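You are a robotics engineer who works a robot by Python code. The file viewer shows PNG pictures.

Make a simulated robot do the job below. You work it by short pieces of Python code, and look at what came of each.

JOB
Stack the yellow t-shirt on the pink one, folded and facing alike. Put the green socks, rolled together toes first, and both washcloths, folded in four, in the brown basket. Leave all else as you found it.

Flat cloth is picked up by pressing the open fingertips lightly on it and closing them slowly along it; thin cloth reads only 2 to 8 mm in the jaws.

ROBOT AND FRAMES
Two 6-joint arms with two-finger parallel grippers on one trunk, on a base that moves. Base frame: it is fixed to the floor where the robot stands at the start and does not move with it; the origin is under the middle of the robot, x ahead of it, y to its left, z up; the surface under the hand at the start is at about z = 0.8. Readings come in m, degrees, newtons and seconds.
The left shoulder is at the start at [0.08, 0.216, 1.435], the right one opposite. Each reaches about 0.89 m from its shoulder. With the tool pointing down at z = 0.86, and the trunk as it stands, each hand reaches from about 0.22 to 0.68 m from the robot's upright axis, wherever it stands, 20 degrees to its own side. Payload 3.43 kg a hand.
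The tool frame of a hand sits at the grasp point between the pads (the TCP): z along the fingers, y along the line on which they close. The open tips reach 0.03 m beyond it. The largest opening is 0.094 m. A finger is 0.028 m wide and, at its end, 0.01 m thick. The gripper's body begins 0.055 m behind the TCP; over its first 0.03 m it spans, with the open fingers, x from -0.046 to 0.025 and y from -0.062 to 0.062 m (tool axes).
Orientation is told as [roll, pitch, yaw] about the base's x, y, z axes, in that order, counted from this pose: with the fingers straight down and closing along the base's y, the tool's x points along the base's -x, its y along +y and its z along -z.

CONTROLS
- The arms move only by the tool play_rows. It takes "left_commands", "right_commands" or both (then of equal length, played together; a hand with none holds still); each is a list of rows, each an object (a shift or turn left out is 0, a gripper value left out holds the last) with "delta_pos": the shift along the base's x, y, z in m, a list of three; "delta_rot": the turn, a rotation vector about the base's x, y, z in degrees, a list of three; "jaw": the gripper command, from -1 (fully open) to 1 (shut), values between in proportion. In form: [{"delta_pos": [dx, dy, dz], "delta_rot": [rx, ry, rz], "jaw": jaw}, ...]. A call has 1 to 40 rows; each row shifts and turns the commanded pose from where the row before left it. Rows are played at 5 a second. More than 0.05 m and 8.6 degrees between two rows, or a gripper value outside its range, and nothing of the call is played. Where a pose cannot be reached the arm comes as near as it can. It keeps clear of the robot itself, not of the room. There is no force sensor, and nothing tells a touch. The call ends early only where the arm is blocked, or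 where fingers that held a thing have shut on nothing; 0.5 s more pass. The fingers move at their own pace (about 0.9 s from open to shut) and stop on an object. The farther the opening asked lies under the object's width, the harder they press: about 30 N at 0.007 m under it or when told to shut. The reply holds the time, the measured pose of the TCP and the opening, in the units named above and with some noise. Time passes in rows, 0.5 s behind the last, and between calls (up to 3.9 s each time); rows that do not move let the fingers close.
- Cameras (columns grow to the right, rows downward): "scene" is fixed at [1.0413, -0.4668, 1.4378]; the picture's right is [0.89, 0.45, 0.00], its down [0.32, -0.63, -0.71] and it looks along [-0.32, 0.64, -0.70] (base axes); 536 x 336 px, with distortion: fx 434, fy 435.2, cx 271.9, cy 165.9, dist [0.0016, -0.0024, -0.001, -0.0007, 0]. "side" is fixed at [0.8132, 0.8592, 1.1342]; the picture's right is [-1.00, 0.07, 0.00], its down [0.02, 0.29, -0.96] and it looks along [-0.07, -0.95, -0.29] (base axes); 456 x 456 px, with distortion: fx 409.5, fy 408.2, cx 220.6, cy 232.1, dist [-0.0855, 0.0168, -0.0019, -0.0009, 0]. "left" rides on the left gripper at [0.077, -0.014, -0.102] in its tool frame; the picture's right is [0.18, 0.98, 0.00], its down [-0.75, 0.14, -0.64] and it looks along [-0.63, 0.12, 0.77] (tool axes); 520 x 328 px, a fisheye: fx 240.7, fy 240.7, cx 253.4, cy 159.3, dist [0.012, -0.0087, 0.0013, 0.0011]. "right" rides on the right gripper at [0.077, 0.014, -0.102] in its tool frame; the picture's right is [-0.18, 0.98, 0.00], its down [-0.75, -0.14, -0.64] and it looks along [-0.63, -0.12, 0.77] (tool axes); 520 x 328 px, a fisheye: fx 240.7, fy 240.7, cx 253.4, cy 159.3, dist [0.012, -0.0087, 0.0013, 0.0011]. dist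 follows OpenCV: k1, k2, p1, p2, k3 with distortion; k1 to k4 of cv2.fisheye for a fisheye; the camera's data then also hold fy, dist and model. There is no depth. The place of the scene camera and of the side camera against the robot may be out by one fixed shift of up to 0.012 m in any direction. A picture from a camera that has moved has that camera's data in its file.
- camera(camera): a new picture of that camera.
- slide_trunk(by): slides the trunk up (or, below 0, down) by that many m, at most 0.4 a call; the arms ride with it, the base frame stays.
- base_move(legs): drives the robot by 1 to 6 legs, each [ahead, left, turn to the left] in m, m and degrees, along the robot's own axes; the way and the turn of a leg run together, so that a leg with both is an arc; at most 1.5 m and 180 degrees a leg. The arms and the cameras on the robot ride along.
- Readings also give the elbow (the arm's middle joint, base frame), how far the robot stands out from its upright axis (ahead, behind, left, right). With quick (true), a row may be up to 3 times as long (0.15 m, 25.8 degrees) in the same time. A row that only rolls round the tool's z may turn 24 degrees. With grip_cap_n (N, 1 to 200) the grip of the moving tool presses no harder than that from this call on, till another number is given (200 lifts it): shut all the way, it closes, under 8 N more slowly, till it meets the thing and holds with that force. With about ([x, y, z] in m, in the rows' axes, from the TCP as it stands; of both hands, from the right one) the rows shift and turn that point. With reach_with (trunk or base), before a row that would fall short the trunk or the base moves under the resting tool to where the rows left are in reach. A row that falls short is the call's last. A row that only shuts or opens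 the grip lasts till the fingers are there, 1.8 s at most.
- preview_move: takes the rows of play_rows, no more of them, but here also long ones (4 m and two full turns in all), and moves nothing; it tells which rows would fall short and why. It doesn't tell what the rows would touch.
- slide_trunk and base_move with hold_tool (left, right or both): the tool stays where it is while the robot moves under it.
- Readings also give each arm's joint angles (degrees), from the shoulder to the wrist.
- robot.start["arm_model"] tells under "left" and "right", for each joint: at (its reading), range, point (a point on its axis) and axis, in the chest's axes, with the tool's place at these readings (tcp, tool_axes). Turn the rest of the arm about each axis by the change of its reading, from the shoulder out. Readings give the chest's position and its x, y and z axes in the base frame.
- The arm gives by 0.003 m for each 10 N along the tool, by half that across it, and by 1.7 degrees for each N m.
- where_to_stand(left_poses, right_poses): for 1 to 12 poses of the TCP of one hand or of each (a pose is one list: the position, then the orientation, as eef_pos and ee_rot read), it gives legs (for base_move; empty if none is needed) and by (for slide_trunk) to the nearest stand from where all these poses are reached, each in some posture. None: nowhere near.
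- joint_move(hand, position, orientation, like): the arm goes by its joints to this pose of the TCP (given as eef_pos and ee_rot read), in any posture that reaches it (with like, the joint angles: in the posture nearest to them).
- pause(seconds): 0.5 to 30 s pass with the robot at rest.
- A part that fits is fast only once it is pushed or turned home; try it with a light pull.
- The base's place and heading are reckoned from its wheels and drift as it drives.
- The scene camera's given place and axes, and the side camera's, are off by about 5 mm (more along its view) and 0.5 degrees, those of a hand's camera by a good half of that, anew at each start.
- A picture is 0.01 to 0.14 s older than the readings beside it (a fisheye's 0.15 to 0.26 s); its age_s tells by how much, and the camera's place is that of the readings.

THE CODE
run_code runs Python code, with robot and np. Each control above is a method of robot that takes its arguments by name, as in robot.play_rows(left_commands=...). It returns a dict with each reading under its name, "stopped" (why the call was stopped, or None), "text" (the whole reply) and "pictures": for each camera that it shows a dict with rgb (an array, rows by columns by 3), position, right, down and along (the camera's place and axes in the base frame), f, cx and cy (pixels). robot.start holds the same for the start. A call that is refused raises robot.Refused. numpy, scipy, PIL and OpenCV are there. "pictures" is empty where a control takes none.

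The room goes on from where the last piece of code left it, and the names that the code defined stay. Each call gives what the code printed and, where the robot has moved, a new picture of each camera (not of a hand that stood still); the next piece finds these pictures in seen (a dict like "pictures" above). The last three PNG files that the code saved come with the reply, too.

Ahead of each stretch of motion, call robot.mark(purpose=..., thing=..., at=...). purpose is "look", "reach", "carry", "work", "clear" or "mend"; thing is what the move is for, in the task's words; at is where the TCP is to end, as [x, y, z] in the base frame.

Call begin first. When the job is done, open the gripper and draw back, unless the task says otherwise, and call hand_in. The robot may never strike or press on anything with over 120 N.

Request:
begin()

```text
The code runs in /workdir/runs/start0.
clock: 0.0
left_eef_pos: [0.4907, 0.2505, 0.9765]
left_ee_rot: [0.0, 0.0, 0.0]
left_gripper_width: 0.0938
left_joint angles: [4.9, 11.2, 0.0, 102.7, 0.0, -113.9, -4.8]
left_elbow: [0.186, 0.225, 1.087]
right_eef_pos: [0.5177, -0.1216, 0.9136]
right_ee_rot: [-0.2, 0.0, 0.0]
right_gripper_width: 0.0938
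right_joint angles: [-12.2, 14.9, 0.0, 86.1, -0.2, -101.1, 12.2]
right_elbow: [0.206, -0.188, 1.095]
trunk travel left (down, up): [-0.767, 0.073]
robot x, y, heading: [0.0006, -0.0062, -0.0]
stands out: [0.56, 0.33, 0.31, 0.3]
chest position: [0.0003, -0.0, 1.4352]
chest axes: [[1.0, 0.0, -0.0002], [0.0, 1.0, 0.0], [0.0002, 0.0, 1.0]]
at 0 s; pictures: scene, right, left, side
```

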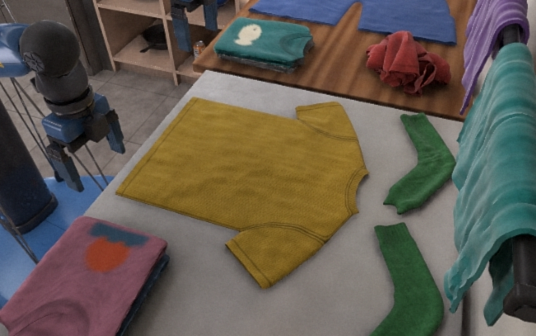

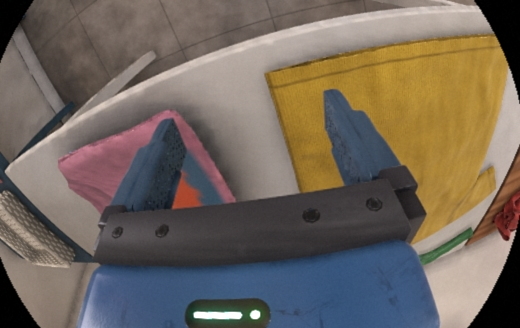

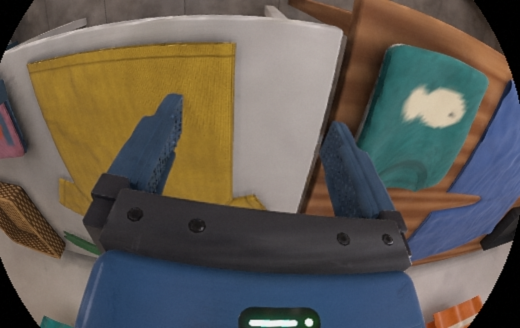

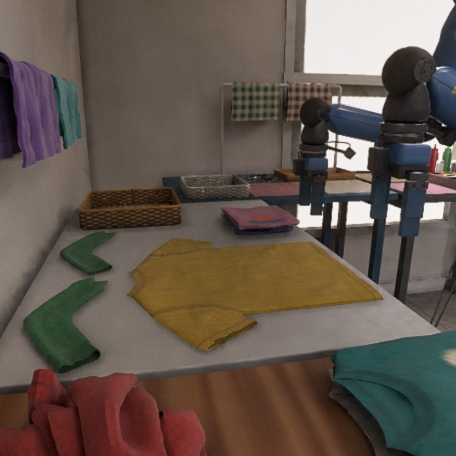

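```python
from PIL import Image
import cv2, json
S=robot.start
print(S.keys())
print(S['text'])
for k,p in S['pictures'].items():
    print(k,{a:(b if a!='rgb' else b.shape) for a,b in p.items()})
def up(p,name,s=3,box=None):
    im=Image.fromarray(p['rgb'] if isinstance(p,dict) else p)
    if box: im=im.crop(box)
    im=im.resize((im.width*s,im.height*s),Image.LANCZOS); im.save(name)
up(S['pictures']['scene'],'scene.png')
up(S['pictures']['side'],'side.png')
print(json.dumps(S['arm_model'],default=lambda o:o.tolist()))
```

```text
dict_keys(['stopped', 'text', 'clock', 'left_eef_pos', 'left_ee_rot', 'left_gripper_width', 'left_joint angles', 'left_elbow', 'right_eef_pos', 'right_ee_rot', 'right_gripper_width', 'right_joint angles', 'right_elbow', 'trunk travel left (down, up)', 'robot x, y, heading', 'stands out', 'chest position', 'chest axes', 'pictures', 'arm_model'])
clock: 0.0
left_eef_pos: [0.4907, 0.2505, 0.9765]
left_ee_rot: [0.0, 0.0, 0.0]
left_gripper_width: 0.0938
left_joint angles: [4.9, 11.2, 0.0, 102.7, 0.0, -113.9, -4.8]
left_elbow: [0.186, 0.225, 1.087]
right_eef_pos: [0.5177, -0.1216, 0.9136]
right_ee_rot: [-0.2, 0.0, 0.0]
right_gripper_width: 0.0938
right_joint angles: [-12.2, 14.9, 0.0, 86.1, -0.2, -101.1, 12.2]
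right_elbow: [0.206, -0.188, 1.095]
trunk travel left (down, up): [-0.767, 0.073]
robot x, y, heading: [0.0006, -0.0062, -0.0]
stands out: [0.56, 0.33, 0.31, 0.3]
chest position: [0.0003, -0.0, 1.4352]
chest axes: [[1.0, 0.0, -0.0002], [0.0, 1.0, 0.0], [0.0002, 0.0, 1.0]]
scene {'position': array([ 1.0413, -0.4668,  1.4378]), 'right': array([0.8936, 0.4488, 0.    ]), 'down': array([ 0.315 , -0.6272, -0.7124]), 'along': array([-0.3197,  0.6366, -0.7018]), 'f': 434.0, 'cx': 271.9, 'cy': 165.9, 'fy': 435.2, 'dist': array([ 0.0016, -0.0024, -0.001 , -0.0007,  0.    ]), 'model': 'radial', 'age_s': 0.025, 'rgb': (336, 536, 3)}
right {'position': array([ 0.4401, -0.1073,  1.0154]), 'right': array([ 0.1856,  0.9826, -0.0035]), 'down': array([ 0.7532, -0.14  ,  0.6427]), 'along': array([ 0.631 , -0.1219, -0.7662]), 'f': 240.7, 'cx': 253.4, 'cy': 159.3, 'fy': 240.7, 'dist': array([ 0.012 , -0.0087,  0.0013,  0.0011]), 'model': 'fisheye', 'age_s': 0.179, 'rgb': (328, 520, 3)}
left {'position': array([0.4132, 0.2366, 1.0774]), 'right': array([-0.1836,  0.983 , -0.0014]), 'down': array([0.7527, 0.1415, 0.6429]), 'along': array([ 0.6321,  0.1169, -0.7659]), 'f': 240.7, 'cx': 253.4, 'cy': 159.3, 'fy': 240.7, 'dist': array([ 0.012 , -0.0087,  0.0013,  0.0011]), 'model': 'fisheye', 'age_s': 0.189, 'rgb': (328, 520, 3)}
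side {'position': array([0.8132, 0.8592, 1.1342]), 'right': array([-0.9973,  0.0728,  0.    ]), 'down': array([ 0.0215,  0.2943, -0.9555]), 'along': array([-0.0695, -0.953 , -0.295 ]), 'f': 409.5, 'cx': 220.6, 'cy': 232.1, 'fy': 408.2, 'dist': array([-0.0855,  0.0168, -0.0019, -0.0009,  0.    ]), 'model': 'radial', 'age_s': 0.048, 'rgb': (456, 456, 3)}
{"left": {"at": [4.87, 11.17, 0.0, 102.73, 0.02, -113.87, -4.84], "range": [[-107.0, 107.0], [-66.0, 124.0], [0.0, 0.0], [2.0, 147.0], [-164.0, 164.0], [-115.0, 115.0], [-172.0, 172.0]], "point": [[0.0797, 0.2156, 0.1021], [0.0797, 0.2156, 0.0002], [0.1007, 0.2174, -0.1064], [0.1859, 0.2246, -0.3481], [0.2934, 0.2338, -0.3408], [0.4901, 0.2505, -0.2532], [0.4901, 0.2505, -0.3232]], "axis": [[-0.0002, 0.0, 1.0], [0.0849, -0.9964, 0.0], [0.0, 0.0, 0.0], [0.0849, -0.9964, 0.0], [-0.9108, -0.0776, -0.4054], [0.0847, -0.9964, 0.0004], [-0.0008, 0.0003, 1.0]], "slides": [false, false, false, false, false, false, false], "tcp": [0.4902, 0.2505, -0.4582], "tool_axes": [[-1.0, -0.0003, -0.0008], [-0.0003, 1.0, -0.0003], [0.0008, -0.0003, -1.0]]}, "right": {"at": [-12.19, 14.89, 0.0, 86.13, -0.15, -101.08, 12.21], "range": [[-107.0, 107.0], [-66.0, 124.0], [0.0, 0.0], [2.0, 147.0], [-164.0, 164.0], [-115.0, 115.0], [-172.0, 172.0]], "point": [[0.0797, -0.2157, 0.1021], [0.0797, -0.2157, 0.0002], [0.107, -0.2098, -0.1049], [0.2057, -0.1884, -0.3405], [0.3102, -0.1659, -0.3574], [0.5173, -0.1211, -0.3161], [0.5173, -0.1213, -0.3861]], "axis": [[0.0002, 0.0, -1.0], [0.2112, -0.9774, 0.0], [0.0, 0.0, 0.0], [0.2112, -0.9774, 0.0], [0.9594, 0.2073, 0.1913], [0.2107, -0.9775, 0.0026], [-0.0003, -0.0028, -1.0]], "slides": [false, false, false, false, false, false, false], "tcp": [0.5173, -0.1217, -0.5211], "tool_axes": [[-1.0, 0.0007, 0.0003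], [0.0007, 1.0, -0.0028], [-0.0003, -0.0028, -1.0]]}}
at 0 s; pictures: scene.png, side.png
```

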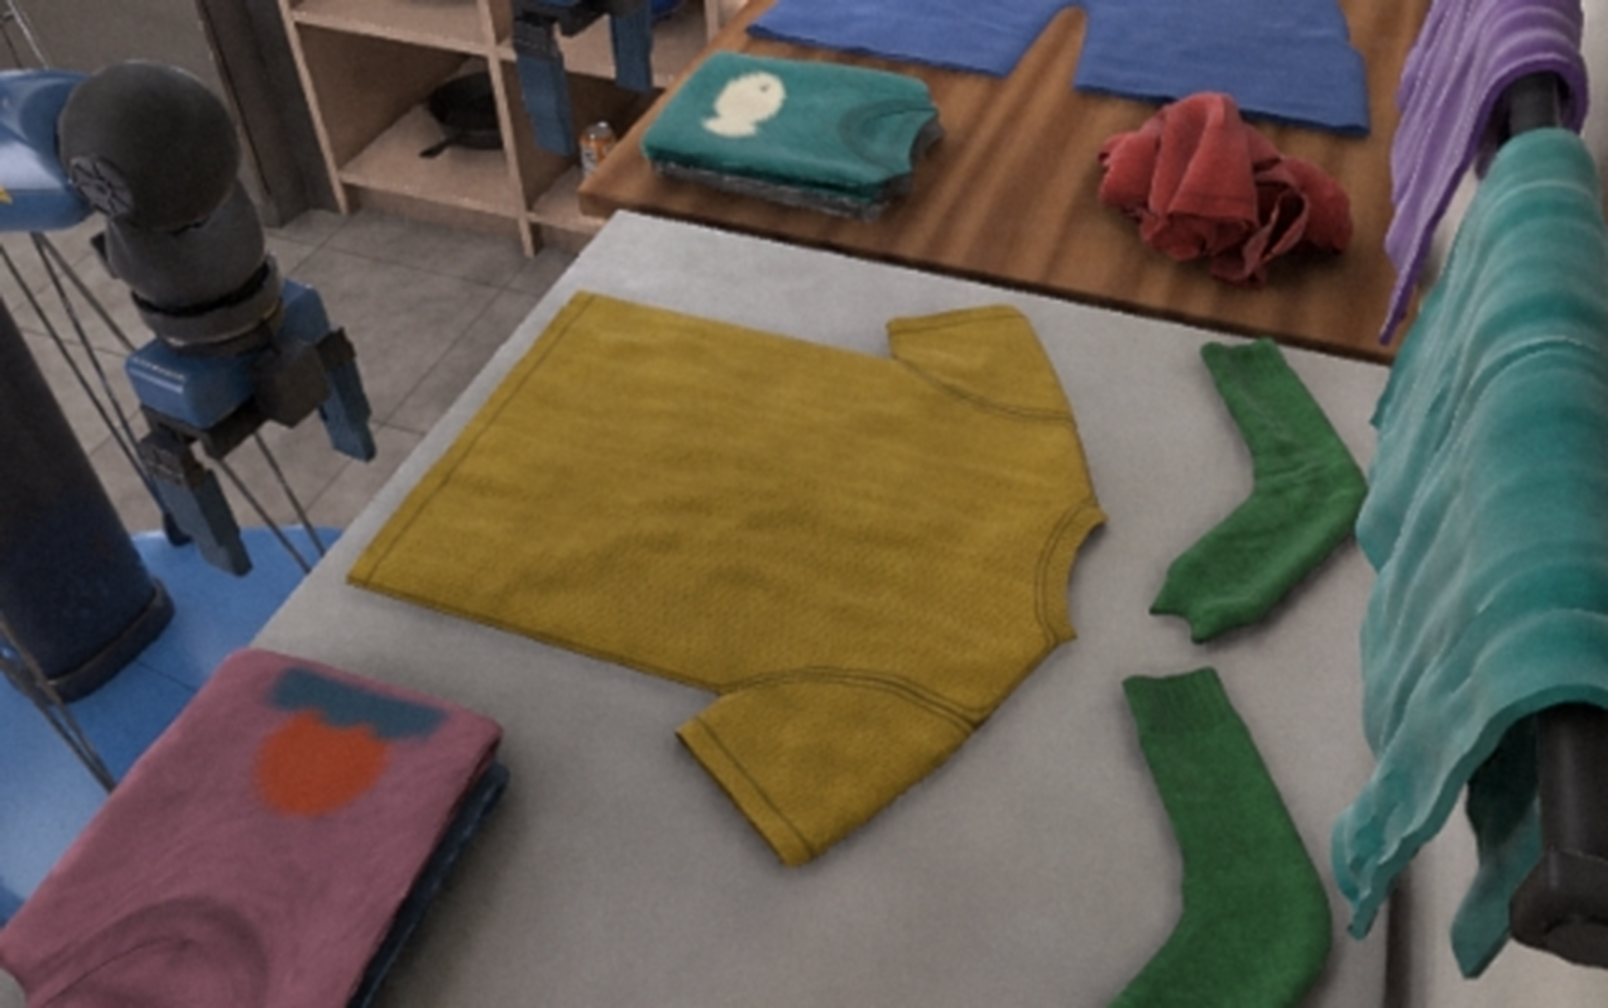

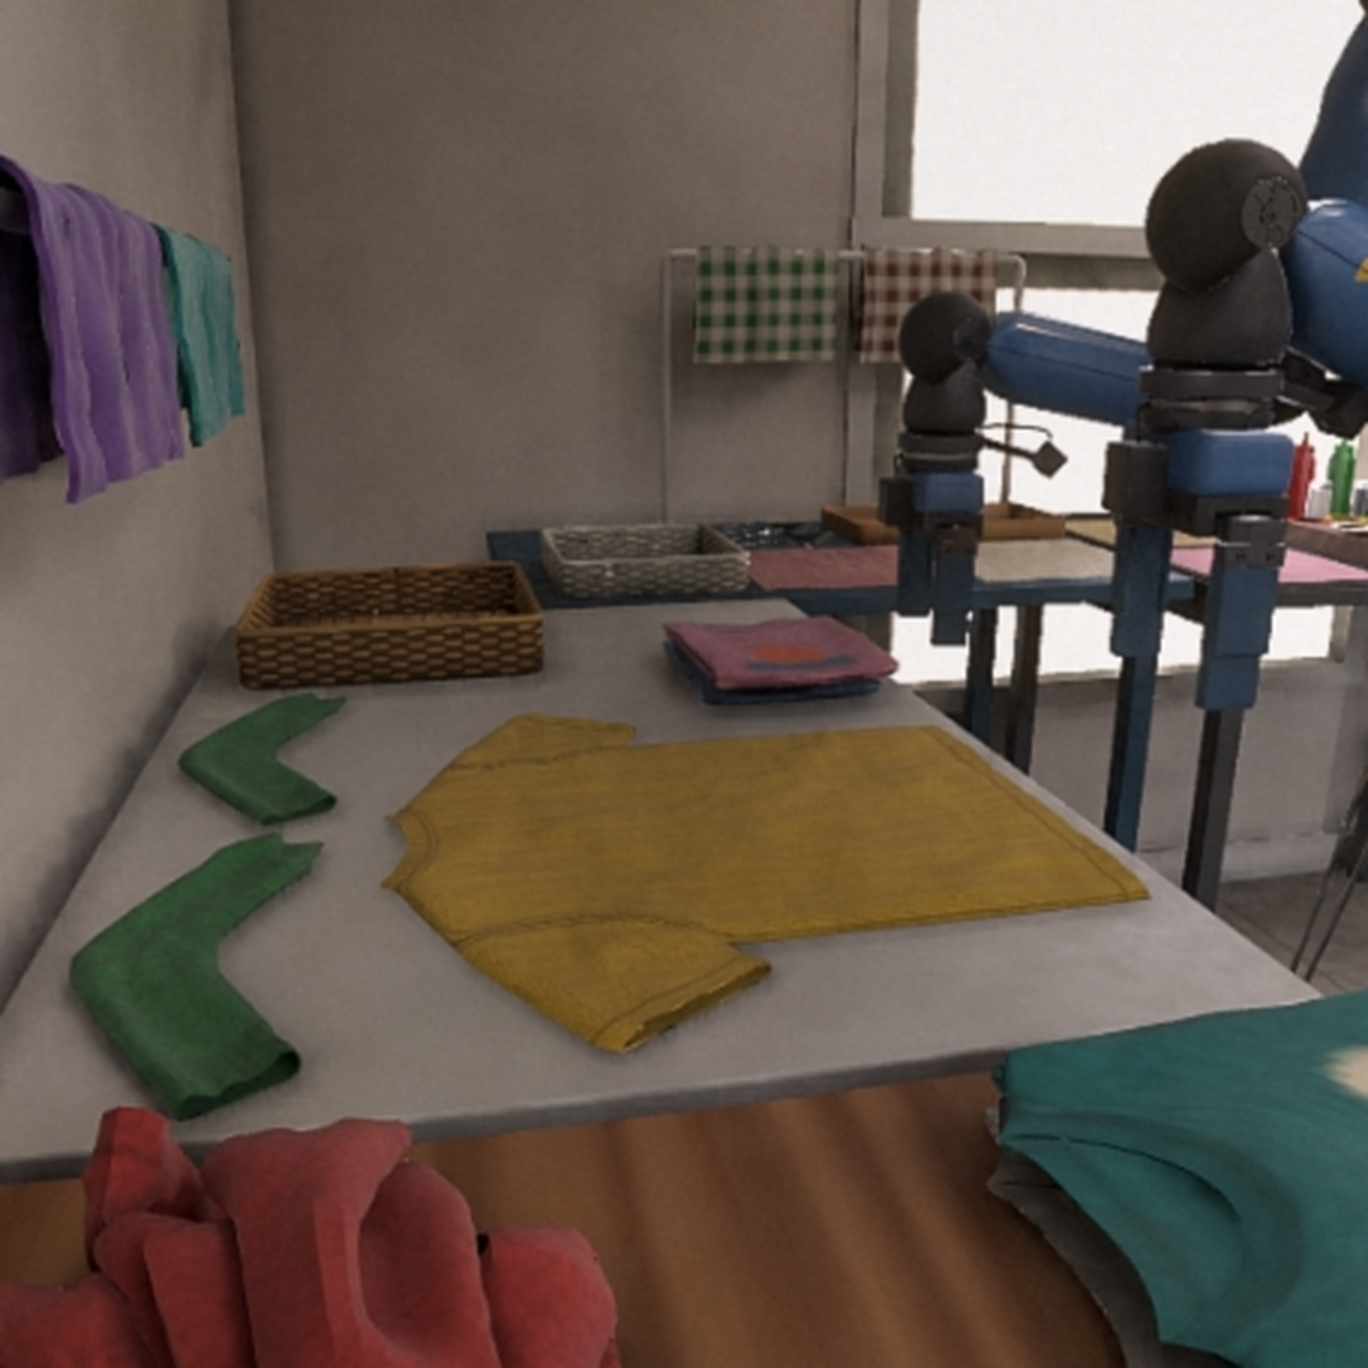

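```python
from PIL import ImageDraw
def K(p): return np.array([[p['f'],0,p['cx']],[0,p.get('fy',p['f']),p['cy']],[0,0,1.]])
def Rm(p): return np.array([p['right'],p['down'],p['along']],float)
def proj(p,X):
    X=np.asarray(X,float); sh=X.shape[:-1]; X=X.reshape(-1,3)
    c=(X-np.array(p['position']))@Rm(p).T
    d=np.array(p['dist'],float)
    if p['model']=='fisheye':
        r=np.hypot(c[:,0],c[:,1]); th=np.arctan2(r,c[:,2])
        td=th*(1+d[0]*th**2+d[1]*th**4+d[2]*th**6+d[3]*th**8)
        s=td/np.maximum(r,1e-9); x=c[:,0]*s; y=c[:,1]*s
        bad=th>1.5
    else:
        z=np.maximum(c[:,2],1e-6); a=c[:,0]/z; b=c[:,1]/z; r2=a*a+b*b
        k=1+d[0]*r2+d[1]*r2**2+d[4]*r2**3
        x=a*k+2*d[2]*a*b+d[3]*(r2+2*a*a); y=b*k+d[2]*(r2+2*b*b)+2*d[3]*a*b
        bad=(c[:,2]<0.01)|(r2>1.5)
    uv=np.stack([p['f']*x+p['cx'],p['fy']*y+p['cy']],-1); uv[bad]=-1e4
    return uv.reshape(sh+(2,))
def ray(p,uv):
    d=np.array(p['dist'],float)
    if p['model']=='fisheye':
        x=(uv[0]-p['cx'])/p['f']; y=(uv[1]-p['cy'])/p['fy']; td=np.hypot(x,y); th=td
        for _ in range(20): th=td/(1+d[0]*th**2+d[1]*th**4+d[2]*th**6+d[3]*th**8)
        c=np.array([x/max(td,1e-9)*np.sin(th),y/max(td,1e-9)*np.sin(th),np.cos(th)])
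    else:
        u=cv2.undistortPoints(np.array([[uv]],float),K(p),d)[0,0]; c=np.array([u[0],u[1],1.])
    v=Rm(p).T@c; return v/np.linalg.norm(v)
def onz(p,uv,z=0.8):
    v=ray(p,uv); o=np.array(p['position']); return o+v*(z-o[2])/v[2]
def tri(*obs):
    A=np.zeros((3,3)); b=np.zeros(3)
    for p,uv in obs:
        v=ray(p,uv); M=np.eye(3)-np.outer(v,v); A+=M; b+=M@np.array(p['position'])
    X=np.linalg.solve(A,b)
    return X.round(4),[float(np.linalg.norm(np.cross(X-np.array(p['position']),ray(p,uv))).round(4)) for p,uv in obs]
def ortho(p,name=None,z=0.8,xr=(0.35,1.15),yr=(-0.75,0.5),res=0.001,grid=0.05,pts=None):
    # picture: up = +x, left = +y
    xs=np.arange(xr[1],xr[0],-res); ys=np.arange(yr[1],yr[0],-res)
    Y,X=np.meshgrid(ys,xs); P=np.stack([X,Y,np.full_like(X,z)],-1)
    uv=proj(p,P).astype(np.float32)
    im=cv2.remap(p['rgb'],uv[...,0],uv[...,1],cv2.INTER_CUBIC)
    I=Image.fromarray(im)
    if grid:
        D=ImageDraw.Draw(I,'RGBA')
        for x in np.arange(np.ceil(xr[0]/grid)*grid,xr[1],grid):
            r=(xr[1]-x)/res; D.line([(0,r),(I.width,r)],fill=(255,255,255,60)); D.text((2,r-11),'%.2f'%x,fill=(255,255,0))
        for y in np.arange(np.ceil(yr[0]/grid)*grid,yr[1],grid):
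            c=(yr[1]-y)/res; D.line([(c,0),(c,I.height)],fill=(255,255,255,60)); D.text((c+2,2),'%.2f'%y,fill=(255,255,0))
        if pts is not None:
            for q in pts:
                c=(yr[1]-q[1])/res; r=(xr[1]-q[0])/res; D.ellipse([c-4,r-4,c+4,r+4],outline=(255,0,0))
    if name: I.save(name)
    return I
P0=S['pictures']
sc,sd=P0['scene'],P0['side']
for n,a,b in [('hemR',(349,581),(935,727)),('hemL',(578,293),(1148,897)),('collarR',(1075,637),(390,818)),('collarL',(1105,522),(383,884)),('slvR out',(793,866),(520,715)),('slvR in',(677,735),(635,727)),('slvL in',(888,322),(772,968)),('slvL out',(1015,305),(615,1052)),('pink near R',(250,648),(898,665)),('pink far',(500,730),(715,685))]:
    a=(np.array(a)+.5)/3-.5;b=(np.array(b)+.5)/3-.5
    print(n,tri((sc,a),(sd,b)),onz(sc,a).round(3),onz(sd,b).round(3))
ortho(sc,'o1.png');ortho(sd,'o2.png')
a=ortho(P0['right']);b=ortho(P0['left'])
I=Image.new('RGB',(a.width,a.height*2));I.paste(a,(0,0));I.paste(b,(0,a.height));I.save('o3.png')
```

```text
hemR (array([ 0.5146, -0.0974,  0.8058]), [0.0012, 0.0012]) [ 0.511 -0.094  0.8  ] [ 0.508 -0.117  0.8  ]
hemL (array([0.4752, 0.2286, 0.8084]), [0.002, 0.002]) [0.465 0.24  0.8  ] [0.469 0.215 0.8  ]
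collarR (array([0.9483, 0.0683, 0.806 ]), [0.0045, 0.0045]) [0.952 0.074 0.8  ] [0.946 0.053 0.8  ]
collarL (array([0.9362, 0.1733, 0.8063]), [0.0025, 0.0025]) [0.938 0.18  0.8  ] [0.936 0.16  0.8  ]
slvR out (array([ 0.8655, -0.1512,  0.8075]), [0.003, 0.003]) [ 0.867 -0.147  0.8  ] [ 0.864 -0.177  0.8  ]
slvR in (array([ 0.7677, -0.1071,  0.8089]), [0.002, 0.002]) [ 0.766 -0.102  0.8  ] [ 0.764 -0.136  0.8  ]
slvL in (array([0.7169, 0.3031, 0.8134]), [0.001, 0.001]) [0.711 0.319 0.8  ] [0.712 0.279 0.8  ]
slvL out (array([0.7996, 0.371 , 0.8119]), [0.0001, 0.0001]) [0.795 0.387 0.8  ] [0.799 0.353 0.8  ]
pink near R (array([ 0.5253, -0.1832,  0.837 ]), [0.0003, 0.0003]) [ 0.494 -0.166  0.8  ] [ 0.489 -0.314  0.8  ]
pink far (array([ 0.6909, -0.1616,  0.8297]), [0.0025, 0.0025]) [ 0.671 -0.146  0.8  ] [ 0.682 -0.257  0.8  ]
at 0 s; pictures: o1.png, o2.png, o3.png
```

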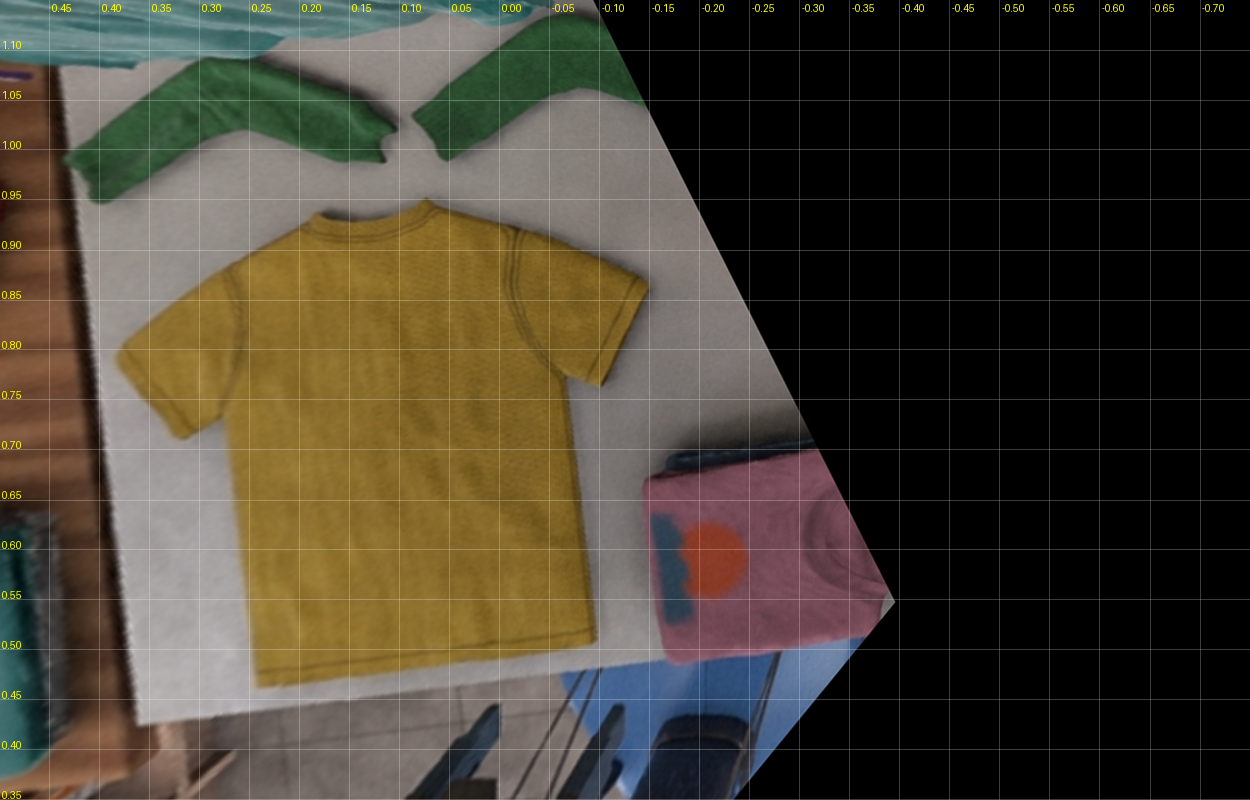

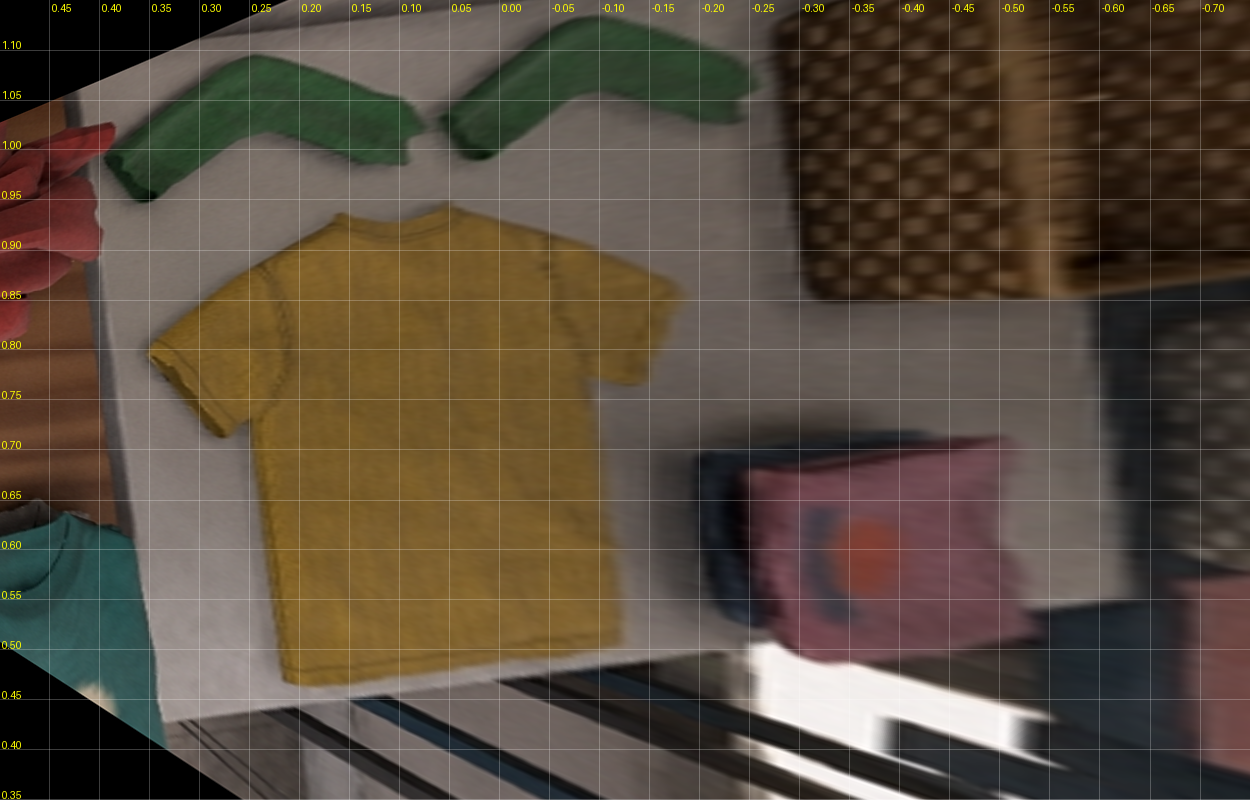

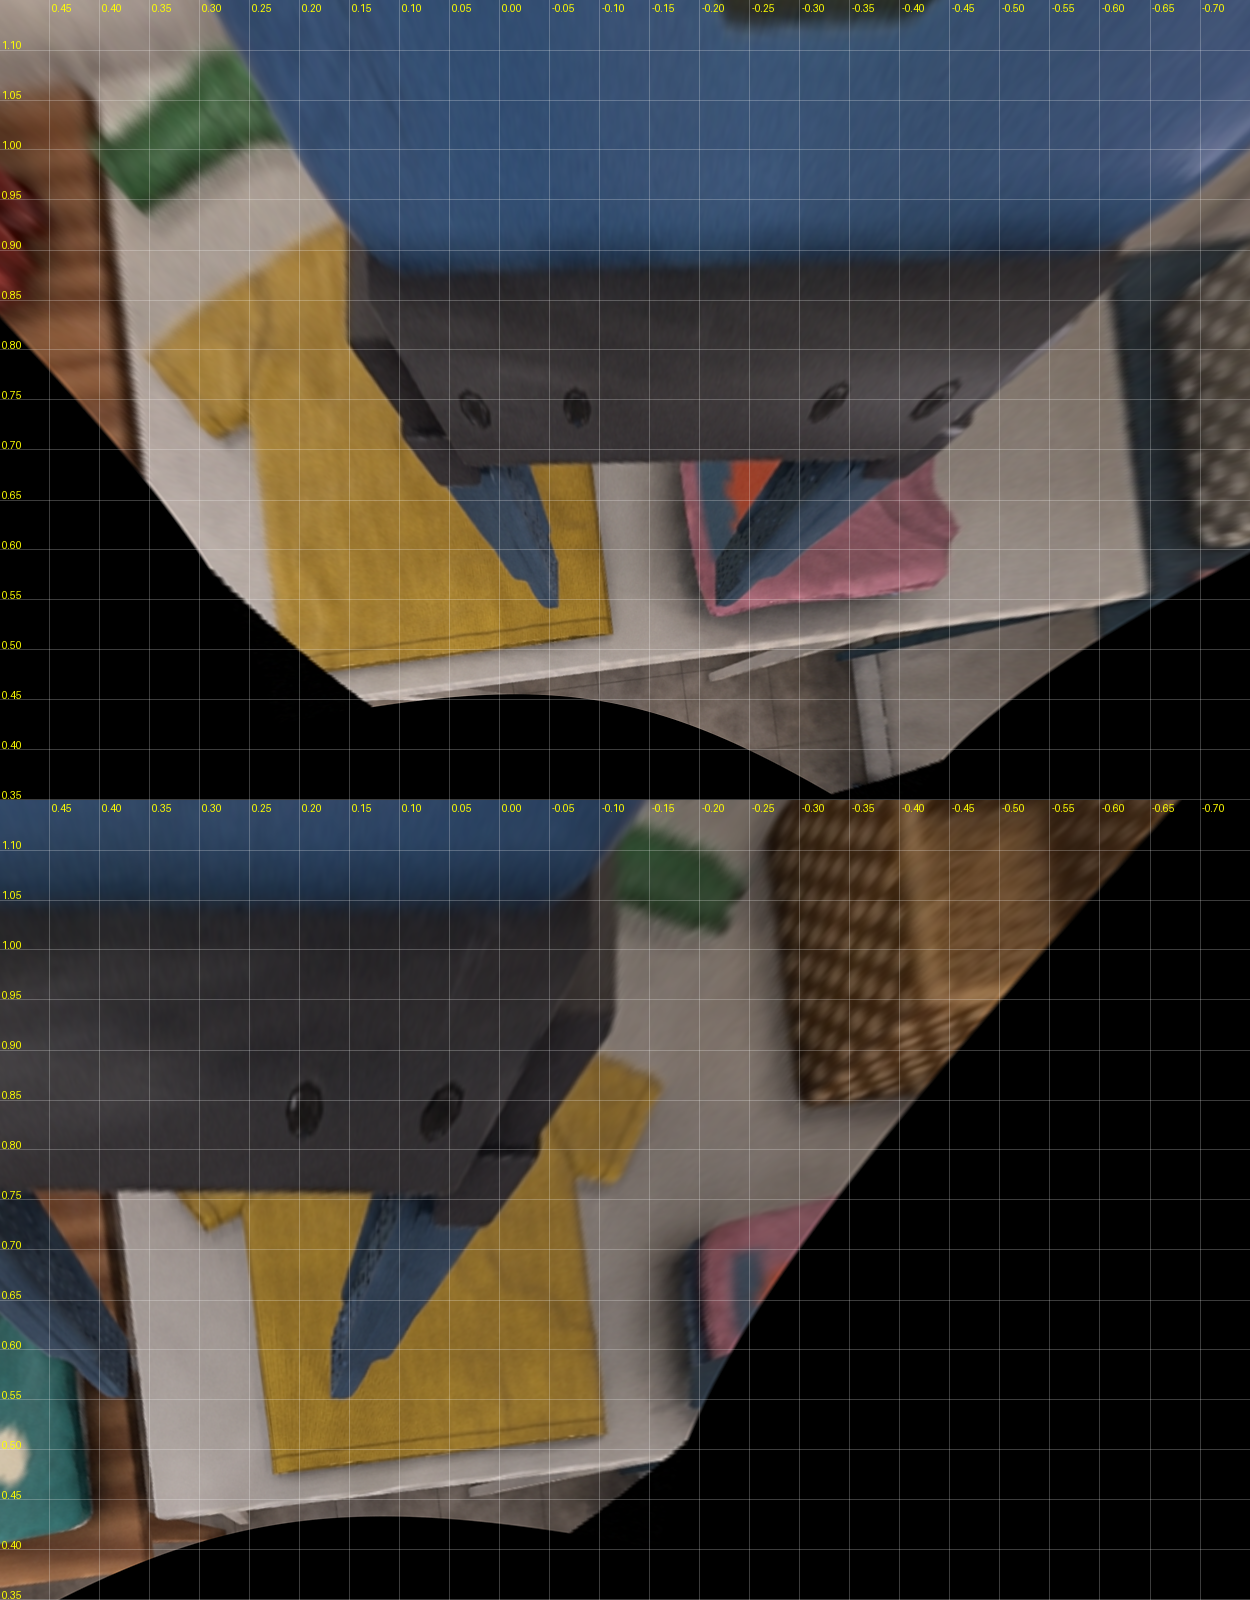

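```python
import time
from scipy.spatial.transform import Rotation as Rot
R0=np.diag([-1.,1,-1])
def toolR(rpy): return Rot.from_euler('xyz',rpy,degrees=True).as_matrix()@R0
def rpyof(R): return Rot.from_matrix(R@R0.T).as_euler('xyz',degrees=True)
def tips(pos,rpy,w):
    R=toolR(rpy); out=[]
    for s in (-1,1):
        out.append([np.array(pos)+R@np.array([a,s*(w/2+b),0.03]) for a,b in ((-.014,0),(.014,0),(.014,.01),(-.014,.01))])
    return np.array(out)
def avg(cam,n=6):
    ps=[robot.camera(camera=cam)['pictures'][cam] for _ in range(n)]
    p=dict(ps[-1]); p['rgb']=np.mean([q['rgb'] for q in ps],0).round().astype(np.uint8); return p
def crop(p,box,s=6,polys=(),pts=(),tick=10):
    im=Image.fromarray(p['rgb']).crop(box); im=im.resize((im.width*s,im.height*s),Image.BICUBIC); D=ImageDraw.Draw(im,'RGBA')
    f=lambda uv:((uv[0]+.5-box[0])*s,(uv[1]+.5-box[1])*s)
    for P in polys:
        q=[f(u) for u in proj(p,P)]; D.line(q+q[:1],fill=(255,0,0),width=1)
    for P in pts:
        c,r=f(proj(p,np.array(P))); D.ellipse([c-3,r-3,c+3,r+3],outline=(255,0,0))
    if tick:
        for x in range((box[0]//tick+1)*tick,box[2],tick):
            c=f((x,0))[0]; D.line([(c,0),(c,6)],fill=(255,255,0)); D.text((c-8,7),str(x),fill=(255,255,0))
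        for y in range((box[1]//tick+1)*tick,box[3],tick):
            r=f((0,y))[1]; D.line([(0,r),(6,r)],fill=(255,255,0)); D.text((7,r-5),str(y),fill=(255,255,0))
    return im
def tile(ims,name,cols=2):
    w=max(i.width for i in ims);h=max(i.height for i in ims);rows=(len(ims)+cols-1)//cols
    I=Image.new('RGB',(w*cols,h*rows))
    for k,i in enumerate(ims): I.paste(i,((k%cols)*w,(k//cols)*h))
    I.save(name)
T=list(tips(S['left_eef_pos'],S['left_ee_rot'],.0938))+list(tips(S['right_eef_pos'],S['right_ee_rot'],.0938))
tile([crop(sc,(40,110,150,210),7,T),crop(sc,(140,0,250,100),7,T),crop(sd,(280,150,390,250),7,T),crop(sd,(346,150,456,250),7,T)],'a.png')
tile([crop(P0['right'],(0,0,520,328),3,T,tick=20),crop(P0['left'],(0,0,520,328),3,T,tick=20)],'b.png',1)
tile([crop(sc,(426,0,536,336),4,tick=20),crop(sd,(0,30,110,200),8)],'c.png')
```

```text
at 0 s; pictures: a.png, b.png, c.png
```

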